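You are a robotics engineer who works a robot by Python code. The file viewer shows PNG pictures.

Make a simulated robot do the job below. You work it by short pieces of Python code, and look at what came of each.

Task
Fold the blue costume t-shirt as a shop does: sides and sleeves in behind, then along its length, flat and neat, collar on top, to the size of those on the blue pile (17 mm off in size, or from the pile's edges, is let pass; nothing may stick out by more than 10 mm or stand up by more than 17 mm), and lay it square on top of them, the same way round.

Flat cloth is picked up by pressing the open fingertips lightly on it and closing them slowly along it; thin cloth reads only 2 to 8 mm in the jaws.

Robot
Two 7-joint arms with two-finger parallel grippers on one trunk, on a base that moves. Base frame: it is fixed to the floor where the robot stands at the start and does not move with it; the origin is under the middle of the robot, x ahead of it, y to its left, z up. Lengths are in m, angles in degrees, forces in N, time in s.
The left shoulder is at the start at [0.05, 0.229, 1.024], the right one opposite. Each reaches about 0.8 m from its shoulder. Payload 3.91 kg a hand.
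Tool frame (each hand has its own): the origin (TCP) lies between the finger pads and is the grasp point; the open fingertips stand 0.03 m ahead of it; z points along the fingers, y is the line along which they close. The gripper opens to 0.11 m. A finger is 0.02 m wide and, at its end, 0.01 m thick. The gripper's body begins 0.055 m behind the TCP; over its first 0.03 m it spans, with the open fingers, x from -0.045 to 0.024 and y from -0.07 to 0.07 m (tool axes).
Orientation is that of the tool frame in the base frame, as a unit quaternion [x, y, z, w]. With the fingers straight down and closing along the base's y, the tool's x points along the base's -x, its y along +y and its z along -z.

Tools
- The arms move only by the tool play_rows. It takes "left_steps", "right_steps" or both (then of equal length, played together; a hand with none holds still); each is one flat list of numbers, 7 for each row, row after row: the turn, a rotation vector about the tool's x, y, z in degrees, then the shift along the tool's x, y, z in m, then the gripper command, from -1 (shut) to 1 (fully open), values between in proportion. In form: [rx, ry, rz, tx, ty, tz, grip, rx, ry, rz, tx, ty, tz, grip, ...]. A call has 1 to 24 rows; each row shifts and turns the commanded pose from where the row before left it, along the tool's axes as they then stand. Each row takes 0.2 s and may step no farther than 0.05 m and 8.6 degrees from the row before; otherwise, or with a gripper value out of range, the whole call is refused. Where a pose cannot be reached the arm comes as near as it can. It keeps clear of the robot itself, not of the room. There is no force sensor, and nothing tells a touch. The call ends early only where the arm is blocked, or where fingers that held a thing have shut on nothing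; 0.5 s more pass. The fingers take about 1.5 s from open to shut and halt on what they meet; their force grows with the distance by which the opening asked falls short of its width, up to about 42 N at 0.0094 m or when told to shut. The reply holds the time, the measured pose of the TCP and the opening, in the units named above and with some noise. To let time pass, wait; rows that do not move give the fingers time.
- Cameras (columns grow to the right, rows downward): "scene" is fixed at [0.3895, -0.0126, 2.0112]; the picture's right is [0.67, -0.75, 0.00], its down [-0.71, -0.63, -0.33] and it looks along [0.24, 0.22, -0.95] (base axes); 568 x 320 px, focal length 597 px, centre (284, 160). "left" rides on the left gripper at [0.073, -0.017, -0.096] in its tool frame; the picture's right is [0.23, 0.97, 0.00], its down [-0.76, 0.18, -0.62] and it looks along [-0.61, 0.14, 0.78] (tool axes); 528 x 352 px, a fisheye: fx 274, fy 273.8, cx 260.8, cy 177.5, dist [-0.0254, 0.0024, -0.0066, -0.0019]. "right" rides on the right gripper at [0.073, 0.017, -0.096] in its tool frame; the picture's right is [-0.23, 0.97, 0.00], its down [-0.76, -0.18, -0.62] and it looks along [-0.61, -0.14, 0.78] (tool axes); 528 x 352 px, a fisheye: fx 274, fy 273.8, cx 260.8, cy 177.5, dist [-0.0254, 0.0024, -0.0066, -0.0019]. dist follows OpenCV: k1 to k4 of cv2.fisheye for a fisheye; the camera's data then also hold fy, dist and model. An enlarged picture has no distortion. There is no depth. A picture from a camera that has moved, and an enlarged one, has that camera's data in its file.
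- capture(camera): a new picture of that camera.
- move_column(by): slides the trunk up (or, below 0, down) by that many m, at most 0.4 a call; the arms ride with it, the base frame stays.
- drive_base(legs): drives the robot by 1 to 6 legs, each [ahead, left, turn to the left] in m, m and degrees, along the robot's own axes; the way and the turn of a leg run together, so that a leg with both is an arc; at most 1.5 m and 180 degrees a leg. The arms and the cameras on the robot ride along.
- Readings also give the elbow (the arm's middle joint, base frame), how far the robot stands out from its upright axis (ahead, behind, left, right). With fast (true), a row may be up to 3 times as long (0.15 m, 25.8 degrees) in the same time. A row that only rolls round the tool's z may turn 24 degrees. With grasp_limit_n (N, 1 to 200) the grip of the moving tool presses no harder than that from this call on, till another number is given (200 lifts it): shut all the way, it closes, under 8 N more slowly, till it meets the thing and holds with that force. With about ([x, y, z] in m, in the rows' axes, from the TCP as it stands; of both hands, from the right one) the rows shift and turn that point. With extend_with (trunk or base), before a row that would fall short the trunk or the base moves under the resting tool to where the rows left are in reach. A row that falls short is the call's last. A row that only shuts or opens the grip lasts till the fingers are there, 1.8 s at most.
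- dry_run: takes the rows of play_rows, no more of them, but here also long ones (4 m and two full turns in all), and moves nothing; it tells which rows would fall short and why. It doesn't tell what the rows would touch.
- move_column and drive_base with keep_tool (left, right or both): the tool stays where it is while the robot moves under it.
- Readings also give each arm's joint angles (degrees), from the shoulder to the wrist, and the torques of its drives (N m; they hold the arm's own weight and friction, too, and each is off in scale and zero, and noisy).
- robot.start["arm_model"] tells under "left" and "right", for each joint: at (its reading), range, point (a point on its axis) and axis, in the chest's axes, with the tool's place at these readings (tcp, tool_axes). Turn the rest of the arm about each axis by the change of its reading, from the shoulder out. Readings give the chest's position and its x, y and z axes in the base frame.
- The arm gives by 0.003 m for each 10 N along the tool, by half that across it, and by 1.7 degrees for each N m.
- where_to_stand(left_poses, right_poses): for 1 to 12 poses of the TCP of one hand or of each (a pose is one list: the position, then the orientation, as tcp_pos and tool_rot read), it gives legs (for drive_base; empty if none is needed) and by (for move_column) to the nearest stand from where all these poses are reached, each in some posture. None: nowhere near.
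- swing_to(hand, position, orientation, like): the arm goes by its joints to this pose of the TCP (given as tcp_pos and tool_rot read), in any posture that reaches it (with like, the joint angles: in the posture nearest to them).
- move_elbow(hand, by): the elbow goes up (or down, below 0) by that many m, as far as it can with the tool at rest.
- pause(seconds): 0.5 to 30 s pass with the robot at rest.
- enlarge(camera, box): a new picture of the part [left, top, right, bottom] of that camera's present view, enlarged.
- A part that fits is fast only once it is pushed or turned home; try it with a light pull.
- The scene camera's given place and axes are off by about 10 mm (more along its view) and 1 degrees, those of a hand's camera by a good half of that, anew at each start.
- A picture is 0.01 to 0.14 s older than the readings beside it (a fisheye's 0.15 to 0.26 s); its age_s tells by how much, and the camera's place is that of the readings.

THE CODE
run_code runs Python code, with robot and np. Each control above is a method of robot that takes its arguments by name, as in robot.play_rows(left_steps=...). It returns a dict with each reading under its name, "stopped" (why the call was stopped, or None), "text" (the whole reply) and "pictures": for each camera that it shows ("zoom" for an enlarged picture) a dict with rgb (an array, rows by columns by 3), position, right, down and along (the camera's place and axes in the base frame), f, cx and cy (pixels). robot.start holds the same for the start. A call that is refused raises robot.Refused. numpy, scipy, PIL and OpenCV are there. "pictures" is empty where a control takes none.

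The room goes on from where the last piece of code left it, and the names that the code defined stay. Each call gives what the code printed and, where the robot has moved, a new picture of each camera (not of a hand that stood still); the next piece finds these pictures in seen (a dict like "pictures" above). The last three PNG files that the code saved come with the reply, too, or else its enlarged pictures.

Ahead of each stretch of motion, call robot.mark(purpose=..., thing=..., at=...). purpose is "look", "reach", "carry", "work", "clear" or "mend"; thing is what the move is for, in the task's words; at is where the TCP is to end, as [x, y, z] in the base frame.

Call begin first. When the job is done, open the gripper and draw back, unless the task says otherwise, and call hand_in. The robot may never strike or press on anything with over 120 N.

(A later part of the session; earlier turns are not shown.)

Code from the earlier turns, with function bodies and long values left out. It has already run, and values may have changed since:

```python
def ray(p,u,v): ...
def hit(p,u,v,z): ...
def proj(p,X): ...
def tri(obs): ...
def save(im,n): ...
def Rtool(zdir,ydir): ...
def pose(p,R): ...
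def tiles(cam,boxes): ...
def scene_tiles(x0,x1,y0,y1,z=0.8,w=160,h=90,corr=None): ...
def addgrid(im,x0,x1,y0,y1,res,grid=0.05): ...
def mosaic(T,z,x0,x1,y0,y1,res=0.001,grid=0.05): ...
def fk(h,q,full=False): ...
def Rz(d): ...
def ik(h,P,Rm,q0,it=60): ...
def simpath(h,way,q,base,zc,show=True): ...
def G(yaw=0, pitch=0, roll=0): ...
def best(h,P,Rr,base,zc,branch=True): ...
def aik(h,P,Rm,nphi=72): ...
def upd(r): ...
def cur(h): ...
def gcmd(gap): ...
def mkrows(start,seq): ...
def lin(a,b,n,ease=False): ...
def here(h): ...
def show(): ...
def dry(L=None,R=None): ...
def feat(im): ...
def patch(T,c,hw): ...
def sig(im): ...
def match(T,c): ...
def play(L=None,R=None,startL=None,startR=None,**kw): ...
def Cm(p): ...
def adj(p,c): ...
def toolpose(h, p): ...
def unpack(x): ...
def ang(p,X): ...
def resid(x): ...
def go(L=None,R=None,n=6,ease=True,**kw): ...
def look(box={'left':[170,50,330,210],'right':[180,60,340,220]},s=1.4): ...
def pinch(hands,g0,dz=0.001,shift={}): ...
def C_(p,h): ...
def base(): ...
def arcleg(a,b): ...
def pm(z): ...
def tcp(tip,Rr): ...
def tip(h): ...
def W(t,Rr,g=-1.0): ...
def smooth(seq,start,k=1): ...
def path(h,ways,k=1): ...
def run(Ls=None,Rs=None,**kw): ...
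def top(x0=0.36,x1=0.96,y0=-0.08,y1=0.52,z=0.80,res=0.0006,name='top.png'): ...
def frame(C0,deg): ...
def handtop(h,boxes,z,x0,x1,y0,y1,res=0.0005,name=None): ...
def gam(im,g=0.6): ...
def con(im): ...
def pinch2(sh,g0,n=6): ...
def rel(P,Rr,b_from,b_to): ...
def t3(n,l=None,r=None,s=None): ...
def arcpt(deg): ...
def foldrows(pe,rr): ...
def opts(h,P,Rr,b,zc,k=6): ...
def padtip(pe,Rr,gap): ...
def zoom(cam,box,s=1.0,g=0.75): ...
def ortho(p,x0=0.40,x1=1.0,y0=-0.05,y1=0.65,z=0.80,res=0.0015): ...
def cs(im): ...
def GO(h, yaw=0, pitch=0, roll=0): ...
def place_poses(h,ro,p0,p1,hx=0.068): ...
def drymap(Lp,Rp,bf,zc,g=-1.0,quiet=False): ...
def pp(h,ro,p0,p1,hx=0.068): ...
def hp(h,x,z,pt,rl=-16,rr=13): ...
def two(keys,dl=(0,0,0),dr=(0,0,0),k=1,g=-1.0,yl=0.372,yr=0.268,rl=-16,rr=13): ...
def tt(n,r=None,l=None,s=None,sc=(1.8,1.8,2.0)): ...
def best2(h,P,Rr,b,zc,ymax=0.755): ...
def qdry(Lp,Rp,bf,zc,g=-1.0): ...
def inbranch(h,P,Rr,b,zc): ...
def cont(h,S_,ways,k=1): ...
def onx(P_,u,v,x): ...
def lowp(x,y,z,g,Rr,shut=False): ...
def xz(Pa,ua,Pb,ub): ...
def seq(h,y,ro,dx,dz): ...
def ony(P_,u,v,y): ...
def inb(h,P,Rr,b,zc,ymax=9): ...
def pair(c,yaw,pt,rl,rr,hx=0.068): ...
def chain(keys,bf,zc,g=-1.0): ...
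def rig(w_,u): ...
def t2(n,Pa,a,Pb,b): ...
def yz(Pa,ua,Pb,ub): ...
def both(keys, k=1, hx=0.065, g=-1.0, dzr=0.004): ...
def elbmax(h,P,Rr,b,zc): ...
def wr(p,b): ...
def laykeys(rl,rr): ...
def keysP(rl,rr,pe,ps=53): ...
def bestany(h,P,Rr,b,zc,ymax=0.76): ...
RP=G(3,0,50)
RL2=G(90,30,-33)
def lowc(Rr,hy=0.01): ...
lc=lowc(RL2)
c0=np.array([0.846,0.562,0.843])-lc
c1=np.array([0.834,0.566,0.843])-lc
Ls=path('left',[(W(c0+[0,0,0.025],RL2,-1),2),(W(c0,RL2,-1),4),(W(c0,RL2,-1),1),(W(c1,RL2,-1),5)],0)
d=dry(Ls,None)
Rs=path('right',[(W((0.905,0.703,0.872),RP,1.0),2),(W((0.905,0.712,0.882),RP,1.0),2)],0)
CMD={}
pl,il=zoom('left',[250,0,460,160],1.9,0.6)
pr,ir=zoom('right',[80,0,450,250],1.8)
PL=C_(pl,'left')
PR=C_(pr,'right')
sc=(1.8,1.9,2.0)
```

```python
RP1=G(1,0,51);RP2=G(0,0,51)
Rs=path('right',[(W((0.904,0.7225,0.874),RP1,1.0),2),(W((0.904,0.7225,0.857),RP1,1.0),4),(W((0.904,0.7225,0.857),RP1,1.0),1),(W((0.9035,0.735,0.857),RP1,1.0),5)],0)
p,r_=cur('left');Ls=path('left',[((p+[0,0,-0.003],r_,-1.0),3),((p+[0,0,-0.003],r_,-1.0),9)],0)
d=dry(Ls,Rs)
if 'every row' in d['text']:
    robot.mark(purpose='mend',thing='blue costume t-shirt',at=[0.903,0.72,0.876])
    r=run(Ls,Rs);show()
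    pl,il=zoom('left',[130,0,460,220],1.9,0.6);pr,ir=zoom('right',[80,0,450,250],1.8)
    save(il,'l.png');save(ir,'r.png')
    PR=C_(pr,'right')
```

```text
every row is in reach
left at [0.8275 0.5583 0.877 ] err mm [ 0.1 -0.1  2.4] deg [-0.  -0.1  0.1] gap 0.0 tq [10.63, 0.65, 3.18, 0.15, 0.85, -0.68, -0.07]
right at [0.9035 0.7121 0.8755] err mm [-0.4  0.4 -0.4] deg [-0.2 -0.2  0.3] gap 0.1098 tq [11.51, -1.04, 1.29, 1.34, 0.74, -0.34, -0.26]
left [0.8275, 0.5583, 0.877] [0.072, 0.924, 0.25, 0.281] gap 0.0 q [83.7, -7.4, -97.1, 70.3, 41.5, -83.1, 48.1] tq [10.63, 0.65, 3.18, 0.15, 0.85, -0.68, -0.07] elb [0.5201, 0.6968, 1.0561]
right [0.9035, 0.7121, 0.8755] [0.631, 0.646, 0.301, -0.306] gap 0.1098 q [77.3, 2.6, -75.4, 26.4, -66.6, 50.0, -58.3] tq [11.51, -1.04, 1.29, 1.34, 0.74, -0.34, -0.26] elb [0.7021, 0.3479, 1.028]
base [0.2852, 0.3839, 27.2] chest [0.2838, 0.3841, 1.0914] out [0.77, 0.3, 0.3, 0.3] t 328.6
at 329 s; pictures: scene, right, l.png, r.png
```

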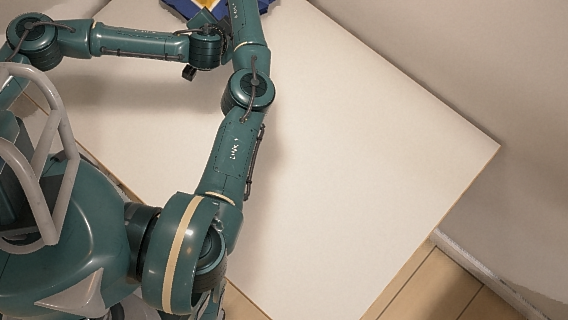

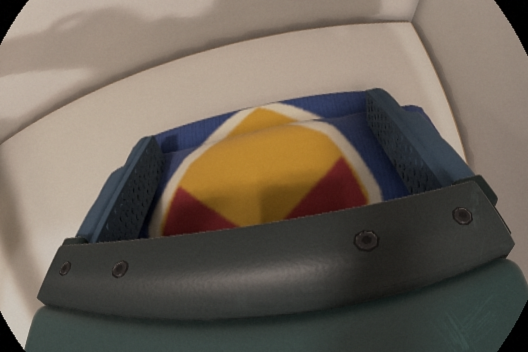

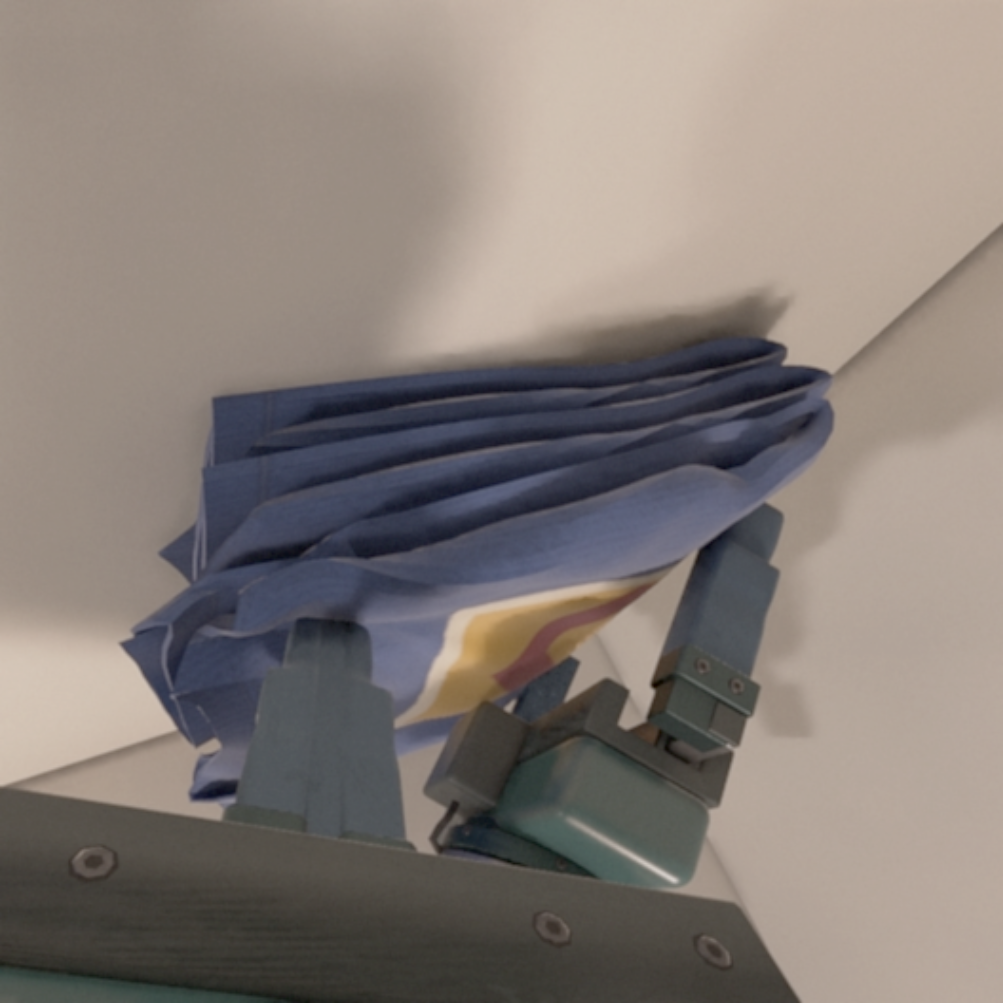

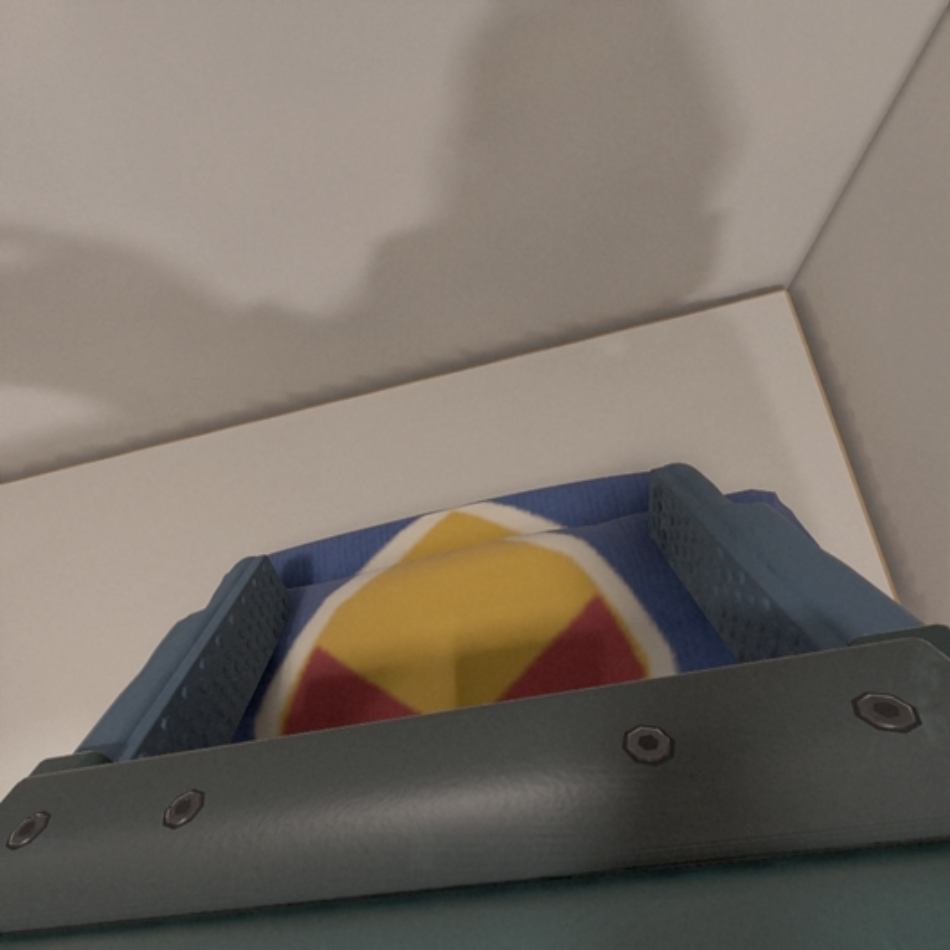

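```python
PL=C_(pl,'left');PR=C_(pr,'right');sc=(1.8,1.9,2.0)
for n,(u,v) in {'fold near':(292,588),'fold q':(375,572),'fold mid':(470,543),'fold 3q':(645,514),'fold far':(765,490)}.items(): print(n,[hit(PR,u/1.8,v/1.8,z).round(4) for z in (0.846,0.853)])
for n,(u,v) in {'pile near':(280,552),'pile mid':(465,503),'pile far':(645,471)}.items(): print(n,hit(PR,u/1.8,v/1.8,0.824).round(4))
print('chev b',hit(PR,321/1.8,645/1.8,0.858).round(4),hit(PR,597/1.8,597/1.8,0.858).round(4))
print('near fold',[onx(PL,833/1.9,415/1.9,x) for x in (0.805,0.81,0.815)])
print('pile fold',[onx(PL,832/1.9,377/1.9,x) for x in (0.807,0.811,0.815)])
pl2,il2=zoom('left',[340,10,460,130],1.9,0.6);ps,is_=zoom('scene',[150,0,290,70],2.0)
save(il2,'l.png');save(is_,'s.png')
```

```text
fold near [array([0.8458, 0.7342, 0.846 ]), array([0.8497, 0.7314, 0.853 ])]
fold q [array([0.8747, 0.7345, 0.846 ]), array([0.877 , 0.7317, 0.853 ])]
fold mid [array([0.9063, 0.7384, 0.846 ]), array([0.907 , 0.7354, 0.853 ])]
fold 3q [array([0.9591, 0.7375, 0.846 ]), array([0.957 , 0.7345, 0.853 ])]
fold far [array([0.9924, 0.7381, 0.846 ]), array([0.9885, 0.7351, 0.853 ])]
pile near [0.8294 0.7587 0.824 ]
pile mid [0.9044 0.7641 0.824 ]
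pile far [0.9689 0.7628 0.824 ]
chev b [0.8607 0.7105 0.858 ] [0.939  0.7116 0.858 ]
near fold [array([0.805 , 0.7239, 0.8462]), array([0.81  , 0.7343, 0.8429]), array([0.815 , 0.7447, 0.8397])]
pile fold [array([0.807 , 0.738 , 0.8325]), array([0.811 , 0.7467, 0.8294]), array([0.815 , 0.7554, 0.8262])]
at 329 s; pictures: l.png, s.png
```

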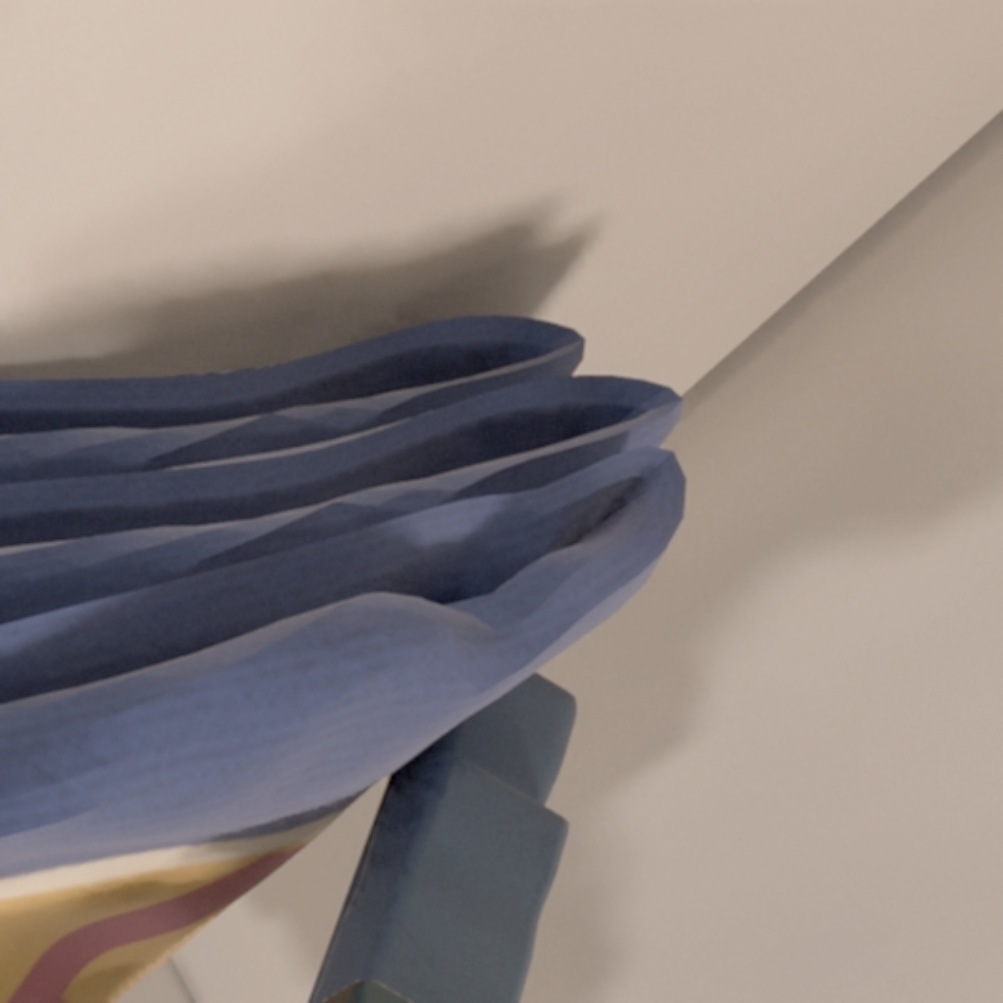

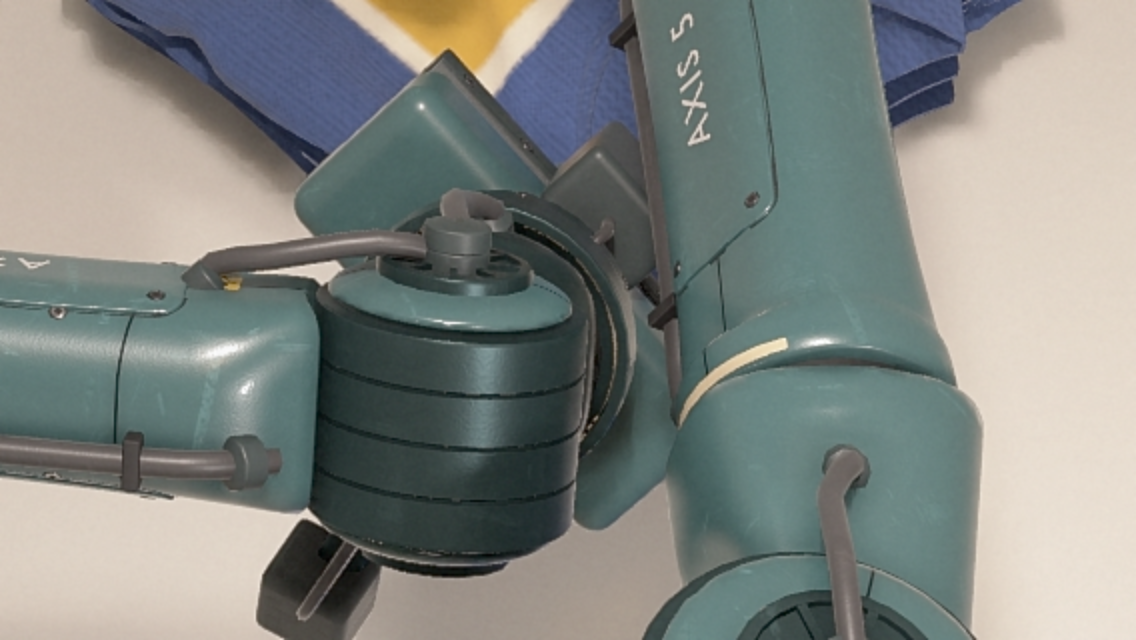

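```python
RC=G(90,50,-11)
Rs=path('right',[(W((0.905,0.733,0.885),RP1,1.0),2),(W((0.95,0.62,0.94),G(45,22,28),0.3),7),(W((0.98,0.505,0.90),G(86,46,-8),gcmd(0.04)),7),(W((0.982,0.495,0.872),RC,gcmd(0.04)),2)],1)
d=dry(None,Rs)
if 'every row' in d['text']:
    robot.mark(purpose='mend',thing='blue costume t-shirt',at=[float(v) for v in Rs[-1][0]])
    r=run(None,Rs);show()
    pl,il=zoom('left',[130,90,260,220],1.8,0.6);pr,ir=zoom('right',[140,0,400,200],1.8,0.7)
    ps,is_=zoom('scene',[190,0,310,70],2.0)
    save(il,'l.png');save(ir,'r.png');save(is_,'s.png')
```

```text
every row is in reach
right at [0.9776 0.473  0.8913] err mm [1.3 0.6 0.4] deg [-0.  -0.4  0.3] gap 0.0403 tq [9.0, 1.89, 4.18, 0.88, 0.48, -0.52, -0.18]
left [0.8272, 0.5585, 0.877] [0.073, 0.923, 0.251, 0.281] gap 0.0 q [83.9, -7.3, -96.9, 70.5, 41.8, -83.4, 48.0] tq [10.52, 0.36, 3.28, -0.04, 0.78, -0.36, -0.05] elb [0.52, 0.697, 1.0541]
right [0.9776, 0.473, 0.8913] [0.037, 0.902, 0.421, 0.089] gap 0.0403 q [70.8, 45.0, -71.1, 67.4, -73.7, 46.3, -140.5] tq [9.0, 1.89, 4.18, 0.88, 0.48, -0.52, -0.18] elb [0.725, 0.122, 1.0181]
base [0.2852, 0.3839, 27.2] chest [0.2836, 0.384, 1.0886] out [0.69, 0.3, 0.3, 0.5] t 332.9
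at 333 s; pictures: scene, right, l.png, r.png, s.png
```

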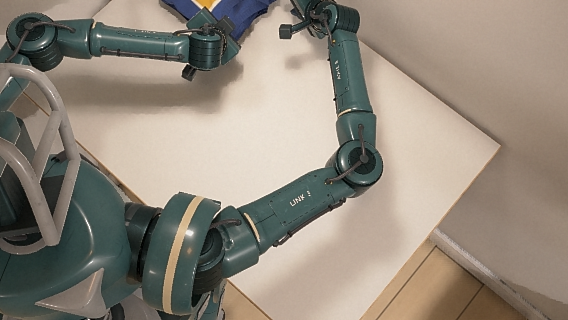

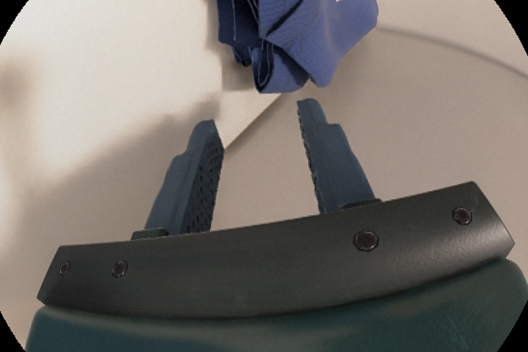

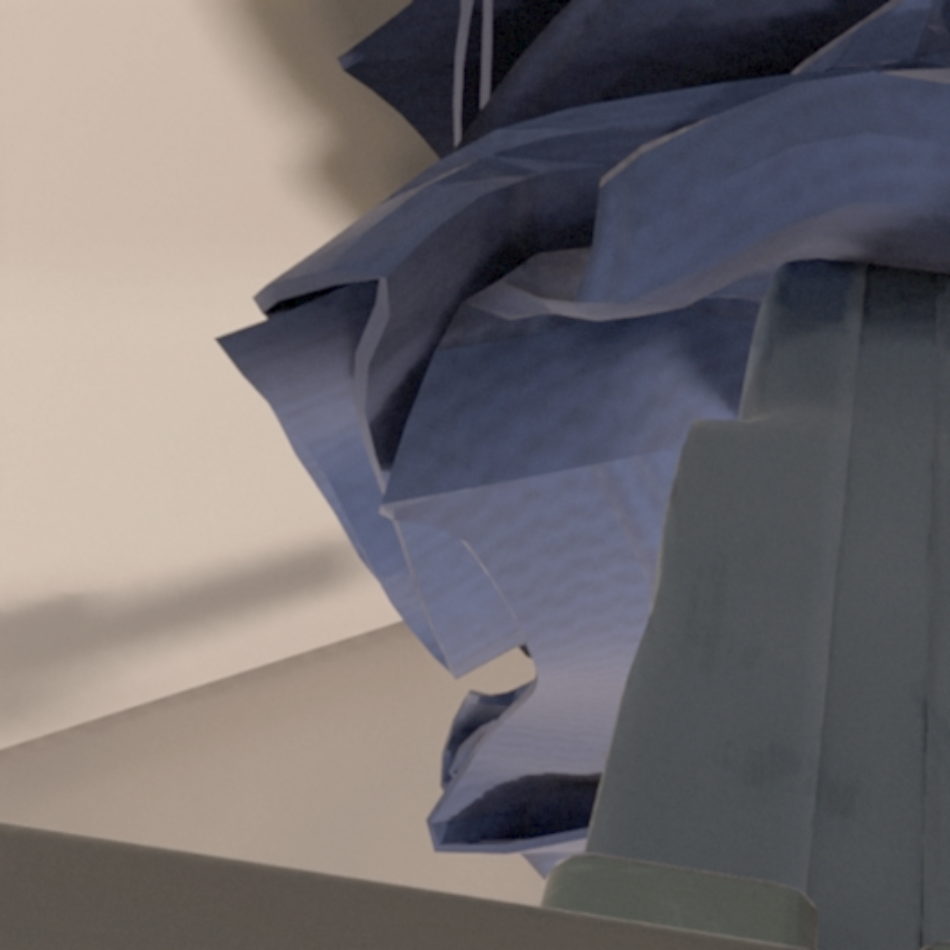

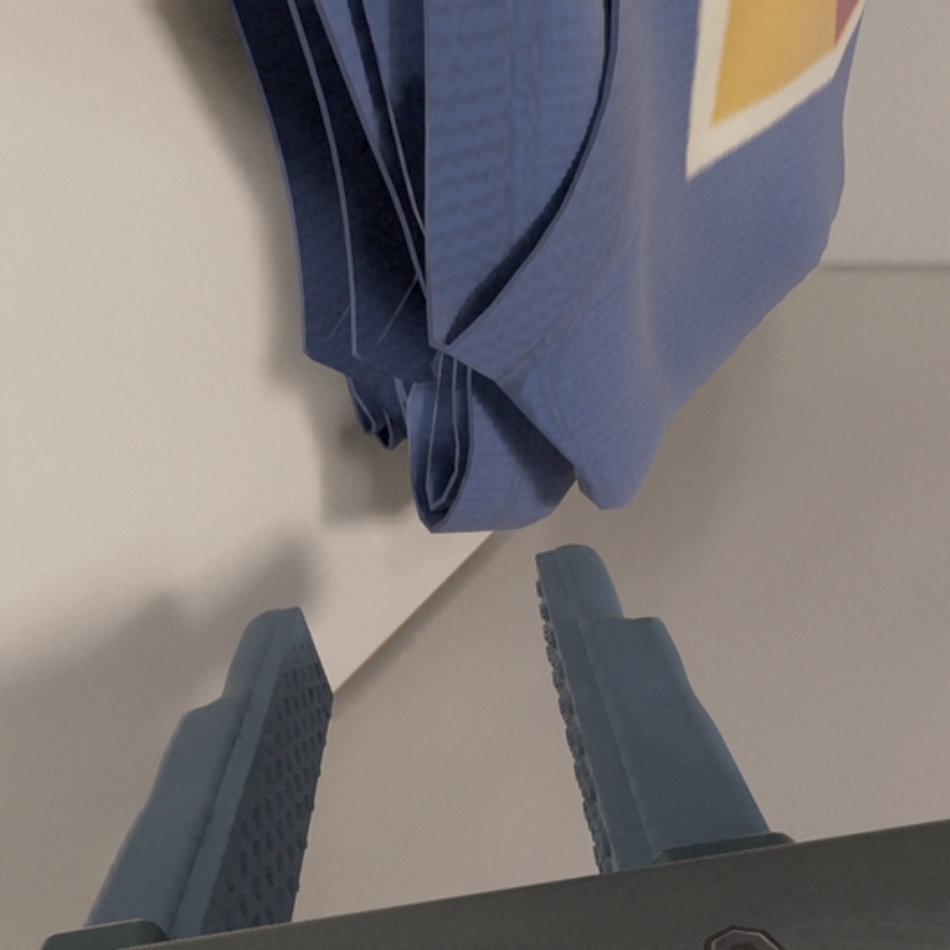

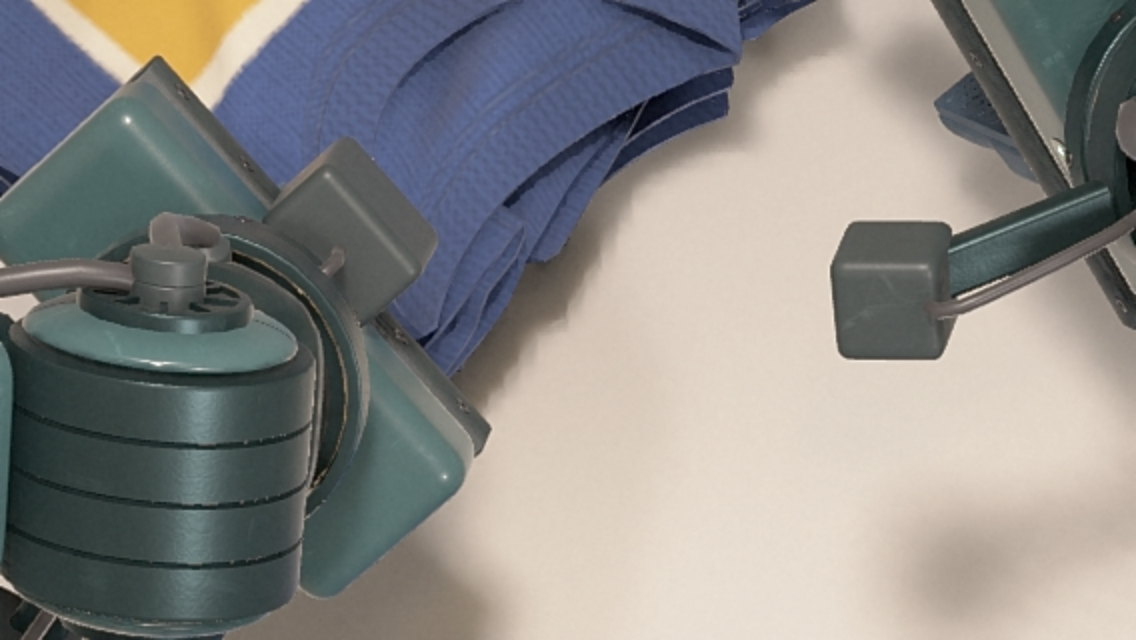

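```python
PL=C_(pl,'left');PR=C_(pr,'right');PS=C_(ps,'scene');sc=(1.8,1.8,2.0)
print(PR['position'].round(3),PL['position'].round(3))
tt('far collar tip',(432,346),(430,825),(740,58),sc)
tt('far hem loop',(432,530),(447,782),None,sc)
tt('far shoulder',(608,508),(548,878),None,sc)
tt('pile far collar tip',(357,357),None,(733,80),sc)
tt('pile lower far collar tip',(305,351),None,(727,113),sc)
tt('hem mid corner',None,(455,677),(548,260),sc)
tt('near collar tip',None,(385,508),(424,338),sc)
for n,(u,v) in {'loop under':(412,480),'loop under2':(410,400),'loop end':(432,530),'loop top':(470,470),'loop top2':(470,380)}.items(): print(n,[ony(PR,u/1.8,v/1.8,y) for y in (0.530,0.535,0.54)])
for n,(u,v) in {'hem corner a':(217,339),'hem corner b':(255,297),'hem top':(385,280)}.items(): print(n,[onx(PL,u/1.8,v/1.8,x) for x in (0.822,0.83,0.838)])
print('emblem far top',[hit(PR,688/1.8,181/1.8,z).round(4) for z in (0.85,0.856)])
```

```text
[0.899 0.423 0.952] [0.711 0.528 0.908]
far collar tip [0.947  0.524  0.8583] [array([-7.7, -2.5]), array([3. , 3.9]), array([-0.1, -3.1])]
far hem loop [0.9893 0.5284 0.844 ] [array([-4.4,  0.2]), array([5.5, 3.4])]
far shoulder [0.9855 0.5407 0.8718] [array([-26.8,  -1. ]), array([25.5, 24.8])]
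pile far collar tip [0.953  0.5314 0.834 ] [array([-2.3, -3.8]), array([ 1.6, -2.4])]
pile lower far collar tip [0.955  0.5359 0.8133] [array([-3.1, -4. ]), array([ 1.6, -3.1])]
hem mid corner [0.8758 0.5264 0.857 ] [array([-35.1,  -5.4]), array([ -7.2, -10.1])]
near collar tip [0.8396 0.5293 0.8556] [array([-6.8, -1.5]), array([-1.1, -1.7])]
loop under [array([0.9783, 0.53  , 0.8425]), array([0.9821, 0.535 , 0.8374]), array([0.9858, 0.54  , 0.8322])]
loop under2 [array([0.9608, 0.53  , 0.8474]), array([0.9637, 0.535 , 0.8425]), array([0.9666, 0.54  , 0.8376])]
loop end [array([0.9901, 0.53  , 0.8448]), array([0.9944, 0.535 , 0.8398]), array([0.9986, 0.54  , 0.8347])]
loop top [array([0.9734, 0.53  , 0.8591]), array([0.9769, 0.535 , 0.8547]), array([0.9804, 0.54  , 0.8503])]
loop top2 [array([0.9557, 0.53  , 0.8629]), array([0.9584, 0.535 , 0.8588]), array([0.9611, 0.54  , 0.8546])]
hem corner a [array([0.822 , 0.5234, 0.8486]), array([0.83  , 0.5231, 0.8444]), array([0.838 , 0.5228, 0.8401])]
hem corner b [array([0.822 , 0.5265, 0.8464]), array([0.83  , 0.5264, 0.842 ]), array([0.838 , 0.5263, 0.8376])]
hem top [array([0.822 , 0.5348, 0.8476]), array([0.83  , 0.5353, 0.8432]), array([0.838 , 0.5357, 0.8389])]
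emblem far top [array([0.9596, 0.6421, 0.85  ]), array([0.9561, 0.6292, 0.856 ])]
at 333 s; pictures: none, as the robot has not moved
```

```python
RP1=G(1,0,51)
Rs=path('right',[(W((0.98,0.505,0.905),G(84,45,-7),gcmd(0.045)),2),(W((0.95,0.62,0.94),G(45,22,28),0.4),7),(W((0.908,0.728,0.895),RP1,1.0),7),(W((0.9035,0.735,0.875),RP1,1.0),2)],1)
Rs=cont('right',Rs,[(W((0.9035,0.735,0.857),RP1,1.0),3),(W((0.9035,0.735,0.857),RP1,1.0),1),(W((0.9035,0.715,0.8575),RP1,1.0),6)],0)
d=dry(None,Rs)
if 'every row' in d['text']:
    robot.mark(purpose='mend',thing='blue costume t-shirt',at=[float(v) for v in Rs[-1][0]])
    r=run(None,Rs[:18]);r=run(None,Rs[18:]);show()
    pl,il=zoom('left',[130,0,460,220],1.9,0.6);pr,ir=zoom('right',[80,0,450,250],1.8)
    save(il,'l.png');save(ir,'r.png')
```

```text
Traceback (most recent call last):
  File "code187", line 4, in <module>
    d=dry(None,Rs)
  File "code12", line 35, in dry
    r=robot.dry_run(**k);print(r['text']);return r
Refused: steps must be a list of 7 to 168 entries
at 333 s; pictures: none, as the robot has not moved
```

```python
d=dry(None,Rs[:24])
if 'every row' in d['text']:
    robot.mark(purpose='mend',thing='blue costume t-shirt',at=[float(v) for v in Rs[-1][0]])
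    r=run(None,Rs[:22])
    if not r['stopped']: r=run(None,Rs[22:])
    show()
    pl,il=zoom('left',[130,0,460,220],1.9,0.6);pr,ir=zoom('right',[80,0,450,250],1.8)
    save(il,'l.png');save(ir,'r.png')
```

```text
every row is in reach
right at [0.9037 0.712  0.8758] err mm [-0.2  0.3 -0.1] deg [ 0.1 -0.3  0.3] gap 0.1098 tq [11.38, 0.09, 1.2, 1.94, 0.69, -0.3, -0.13]
right at [0.9031 0.6928 0.8761] err mm [-0.8  1.1 -0.3] deg [ 0.1 -0.3  0.3] gap 0.1098 tq [10.81, 0.53, 1.65, 1.16, 0.58, -0.35, -0.16]
left [0.827, 0.5587, 0.877] [0.073, 0.923, 0.251, 0.281] gap 0.0 q [84.0, -7.3, -96.8, 70.5, 41.8, -83.5, 47.9] tq [10.74, 0.38, 3.39, 0.08, 0.74, -0.23, -0.05] elb [0.52, 0.697, 1.0541]
right [0.9031, 0.6928, 0.8761] [0.63, 0.646, 0.303, -0.307] gap 0.1098 q [76.2, 9.3, -75.3, 37.3, -69.5, 48.8, -53.2] tq [10.81, 0.53, 1.65, 1.16, 0.58, -0.35, -0.16] elb [0.716, 0.3141, 1.0191]
base [0.2852, 0.3839, 27.2] chest [0.2835, 0.3841, 1.0882] out [0.76, 0.3, 0.3, 0.33] t 339.2
at 339 s; pictures: scene, right, l.png, r.png
```

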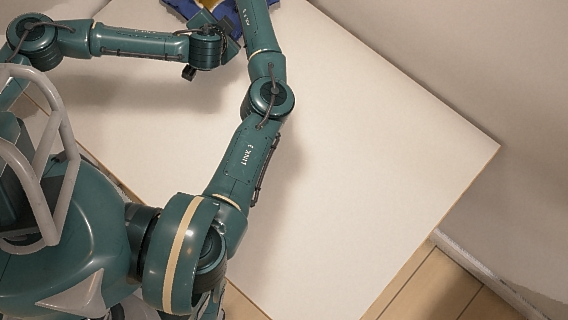

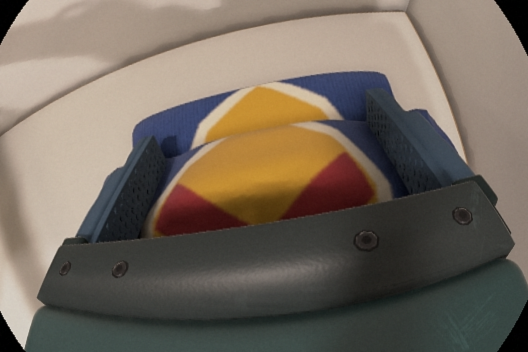

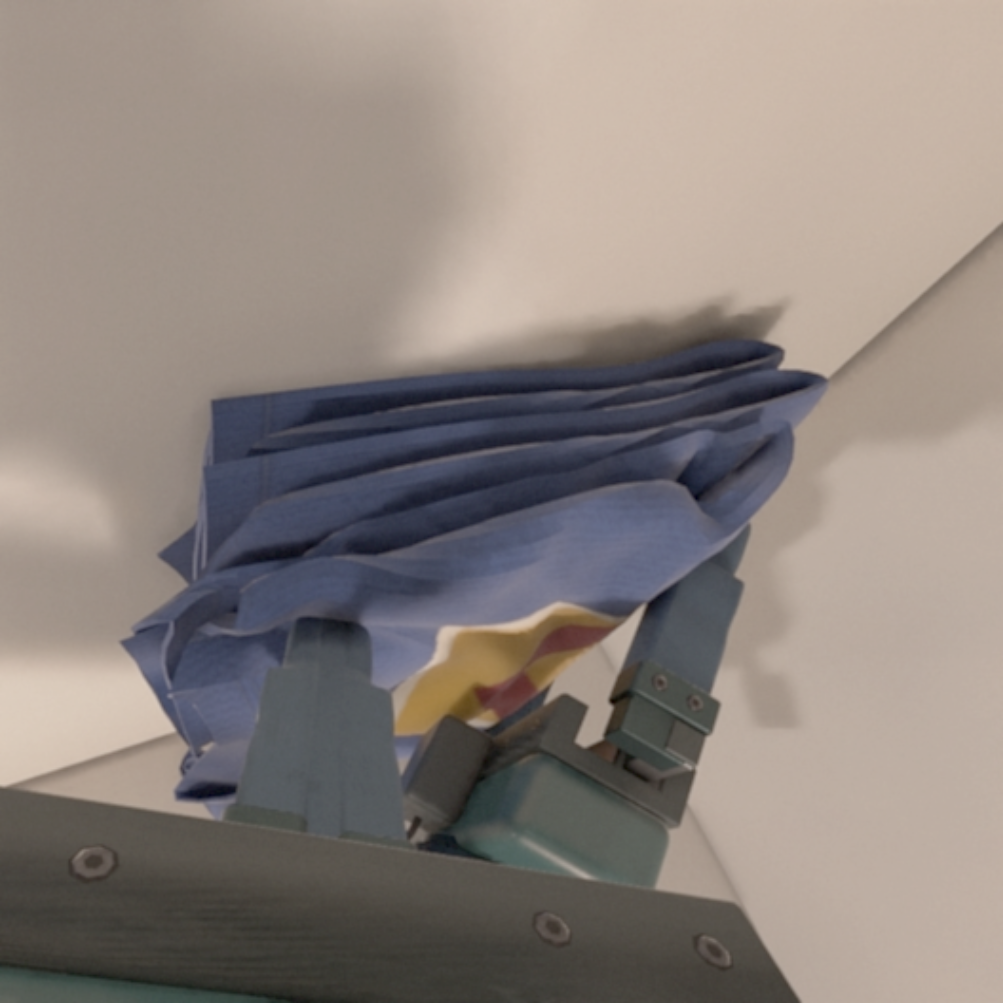

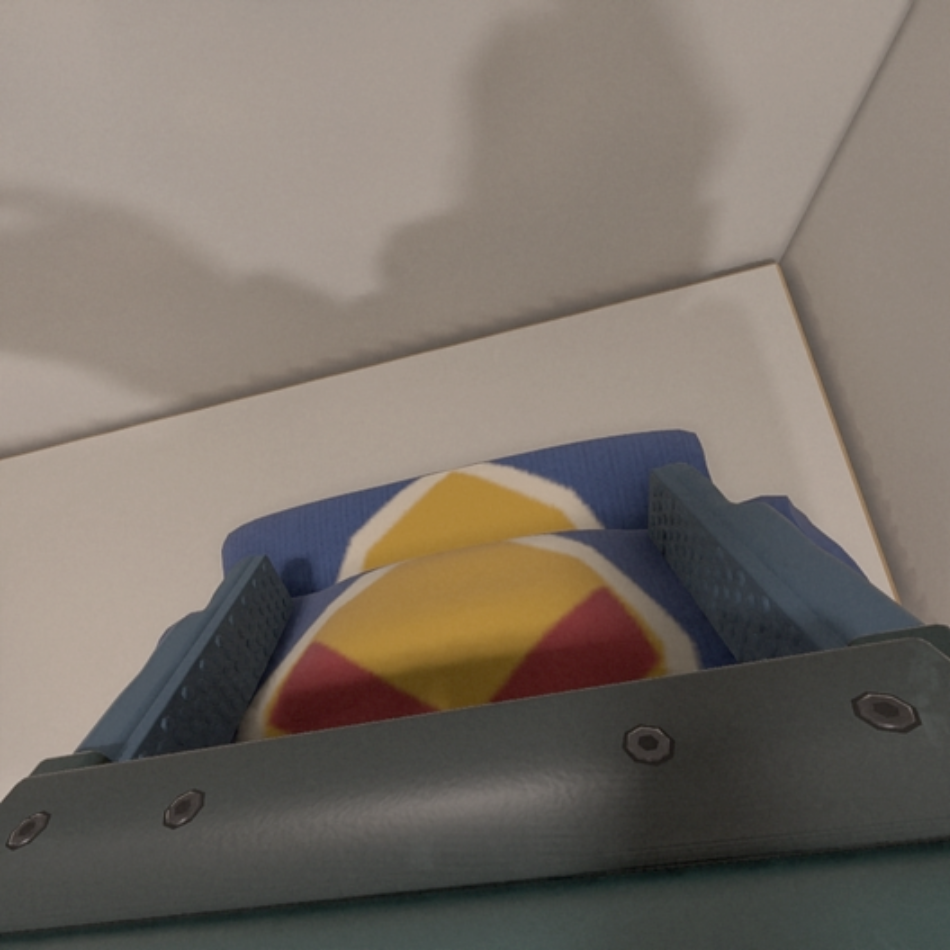

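```python
robot.mark(purpose='mend',thing='blue costume t-shirt',at=[0.9035,0.714,0.876])
Rs=path('right',[(W((0.9035,0.737,0.8565),RP1,1.0),6)],0)
r=run(None,Rs)
pl,il=zoom('left',[130,0,460,220],1.9,0.6);pr,ir=zoom('right',[80,0,450,250],1.8)
save(il,'l.png');save(ir,'r.png')
PR=C_(pr,'right')
for n,(u,v) in {'fold near':(292,588),'fold mid':(470,543),'fold 3q':(645,514)}.items(): print(n,[hit(PR,u/1.8,v/1.8,z).round(4) for z in (0.846,0.853)])
```

```text
right at [0.9031 0.7144 0.8749] err mm [-0.8  0.7 -0.5] deg [ 0.1 -0.2  0.2] gap 0.1098 tq [11.6, -0.74, 1.46, 1.42, 0.69, -0.47, -0.18]
fold near [array([0.8456, 0.7363, 0.846 ]), array([0.8494, 0.7335, 0.853 ])]
fold mid [array([0.9058, 0.7407, 0.846 ]), array([0.9064, 0.7376, 0.853 ])]
fold 3q [array([0.9583, 0.7397, 0.846 ]), array([0.9562, 0.7367, 0.853 ])]
at 341 s; pictures: scene, right, l.png, r.png
```

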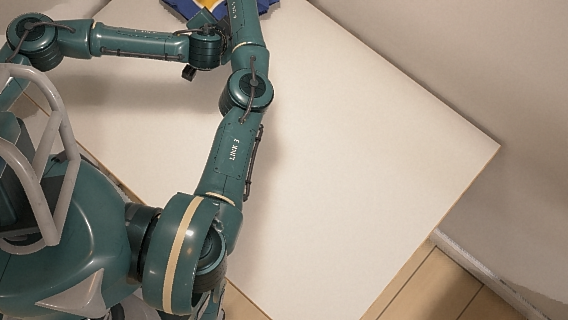

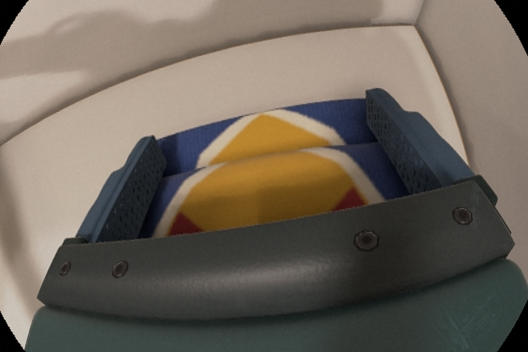

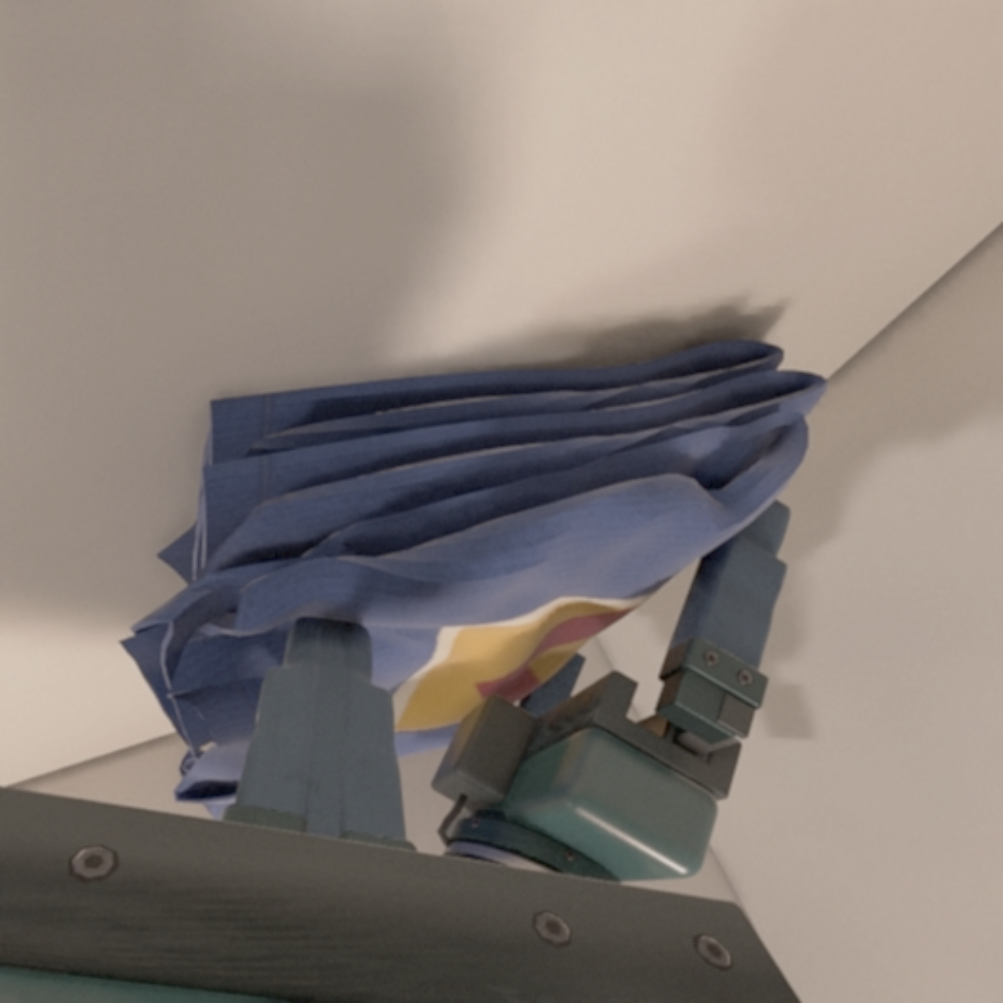

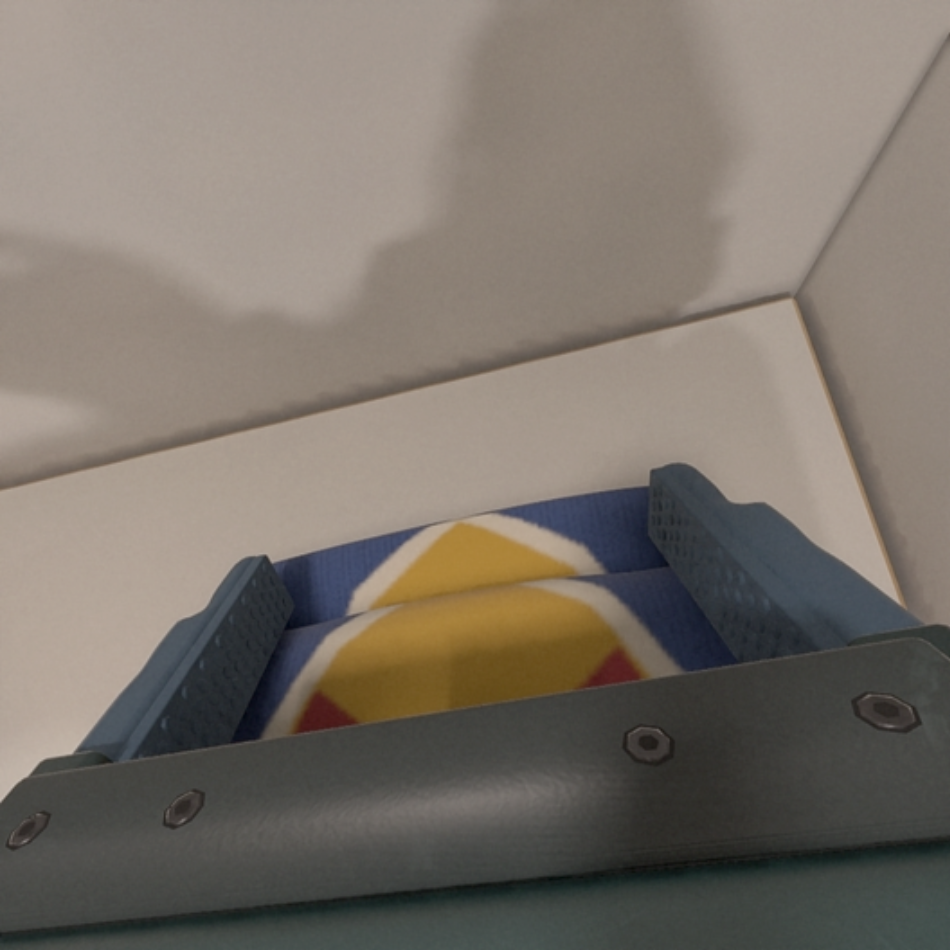

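```python
PL=C_(pl,'left');PR=C_(pr,'right');p,r_=cur('right');t=tip('right');print(t.round(4))
for a in(-1,1):
    for b in(-1,1):
        c=t+r_.apply([a*0.01,b*0.055,0]);print(a,b,c.round(4),(proj(PR,c)*1.8).round(),(proj(PL,c)*1.9).round())
for n,(u,v) in {'fold near':(290,630),'fold q':(370,612),'fold mid':(470,591),'fold 3q':(655,568)}.items(): print(n,[hit(PR,u/1.8,v/1.8,z).round(4) for z in (0.846,0.853)])
print('chev b',hit(PR,318/1.8,690/1.8,0.86).round(4),hit(PR,620/1.8,648/1.8,0.86).round(4))
for n,(u,v) in {'pile near':(285,561),'pile mid':(470,516),'pile far':(645,487)}.items(): print(n,hit(PR,u/1.8,v/1.8,0.827).round(4))
print('pile yellow tip',hit(PR,459/1.8,522/1.8,0.827).round(4))
print('near fold',[onx(PL,808/1.9,435/1.9,x) for x in (0.805,0.81,0.815)])
pl2,il2=zoom('left',[340,10,460,130],1.9,0.6);save(il2,'l.png')
```

```text
[0.9027 0.7377 0.8561]
-1 -1 [0.8479 0.7303 0.8481] [296. 603.] [724. 518.]
-1 1 [0.9578 0.7326 0.8485] [650. 533.] [561. 651.]
1 -1 [0.8475 0.7429 0.8637] [266. 548.] [772. 546.]
1 1 [0.9575 0.7451 0.864 ] [653. 465.] [593. 669.]
fold near [array([0.8443, 0.7222, 0.846 ]), array([0.8482, 0.7201, 0.853 ])]
fold q [array([0.8716, 0.7238, 0.846 ]), array([0.874 , 0.7216, 0.853 ])]
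fold mid [array([0.9038, 0.7252, 0.846 ]), array([0.9046, 0.7229, 0.853 ])]
fold 3q [array([0.9577, 0.7228, 0.846 ]), array([0.9556, 0.7207, 0.853 ])]
chev b [0.8598 0.6997 0.86  ] [0.9411 0.6994 0.86  ]
pile near [0.8327 0.7553 0.827 ]
pile mid [0.9053 0.7593 0.827 ]
pile far [0.966  0.7576 0.827 ]
pile yellow tip [0.901  0.7578 0.827 ]
near fold [array([0.805 , 0.7116, 0.8502]), array([0.81  , 0.7213, 0.8471]), array([0.815 , 0.731 , 0.8441])]
at 341 s; pictures: l.png
```

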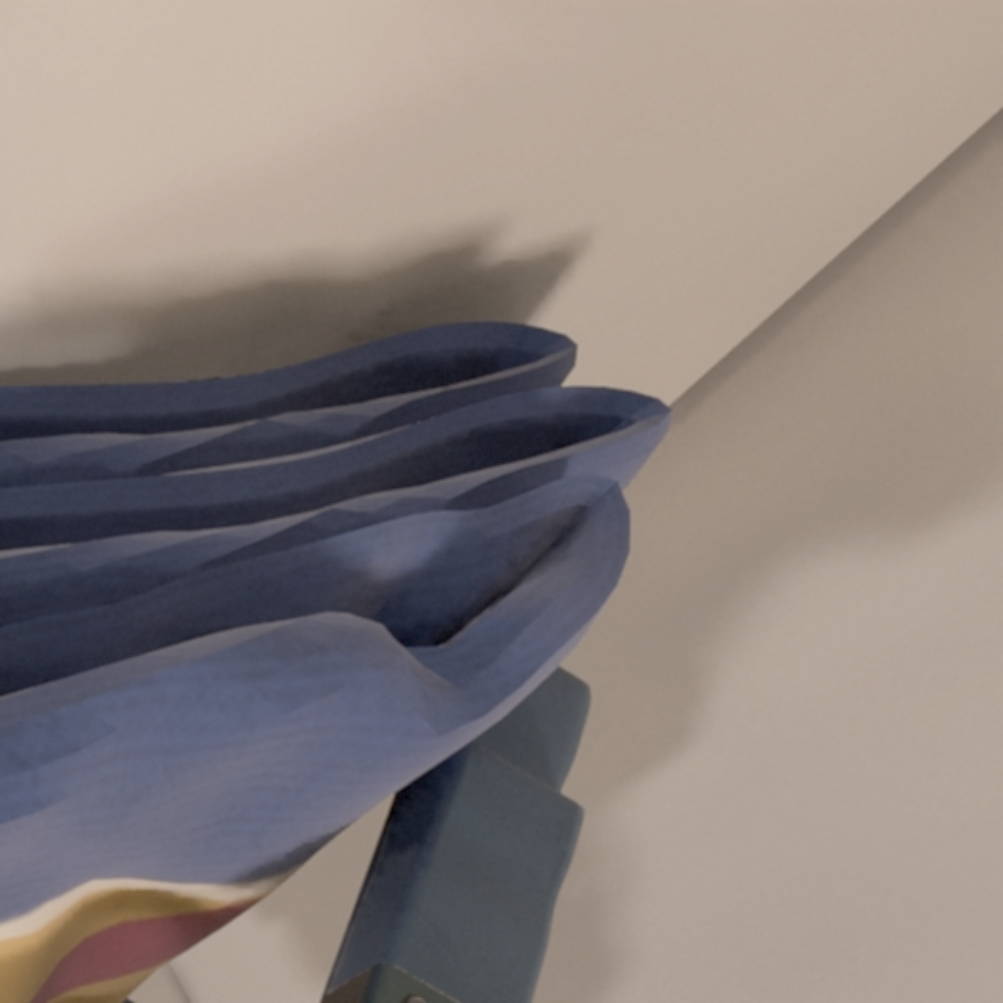

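```python
robot.mark(purpose='mend',thing='blue costume t-shirt',at=[0.9035,0.713,0.872])
Rs=path('right',[(W((0.9035,0.735,0.872),RP1,1.0),2),(W((0.9035,0.721,0.874),RP1,1.0),2),(W((0.9035,0.720,0.852),RP1,1.0),4),(W((0.9035,0.720,0.852),RP1,1.0),1)],0)
r=run(None,Rs)
Rs=path('right',[(W((0.9035,0.737,0.852),RP1,1.0),6)],0)
r=run(None,Rs);show()
pl,il=zoom('left',[130,0,460,220],1.9,0.6);pr,ir=zoom('right',[80,0,450,250],1.8)
save(il,'l.png');save(ir,'r.png')
```

```text
right at [0.9037 0.6972 0.8747] err mm [-0.2  0.5  3.8] deg [ 0.4 -0.1  0.1] gap 0.1098 tq [8.79, 0.15, 1.18, 0.94, 0.09, 0.03, -0.34]
right at [0.9032 0.7141 0.8708] err mm [-0.7  0.4 -0.1] deg [ 0.1 -0.2  0.2] gap 0.1098 tq [11.81, -0.84, 1.83, 1.59, 0.86, -0.29, -0.27]
left [0.8268, 0.5587, 0.877] [0.073, 0.924, 0.252, 0.28] gap 0.0 q [84.0, -7.3, -96.8, 70.5, 41.9, -83.5, 47.9] tq [10.86, 0.35, 3.51, 0.09, 0.73, -0.1, -0.03] elb [0.52, 0.697, 1.0541]
right [0.9032, 0.7141, 0.8708] [0.631, 0.645, 0.303, -0.307] gap 0.1098 q [76.9, 1.6, -73.5, 24.9, -68.0, 50.5, -59.1] tq [11.81, -0.84, 1.83, 1.59, 0.86, -0.29, -0.27] elb [0.699, 0.3521, 1.0239]
base [0.2852, 0.3839, 27.2] chest [0.2835, 0.384, 1.0882] out [0.77, 0.3, 0.3, 0.3] t 344.5
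at 345 s; pictures: scene, right, l.png, r.png
```

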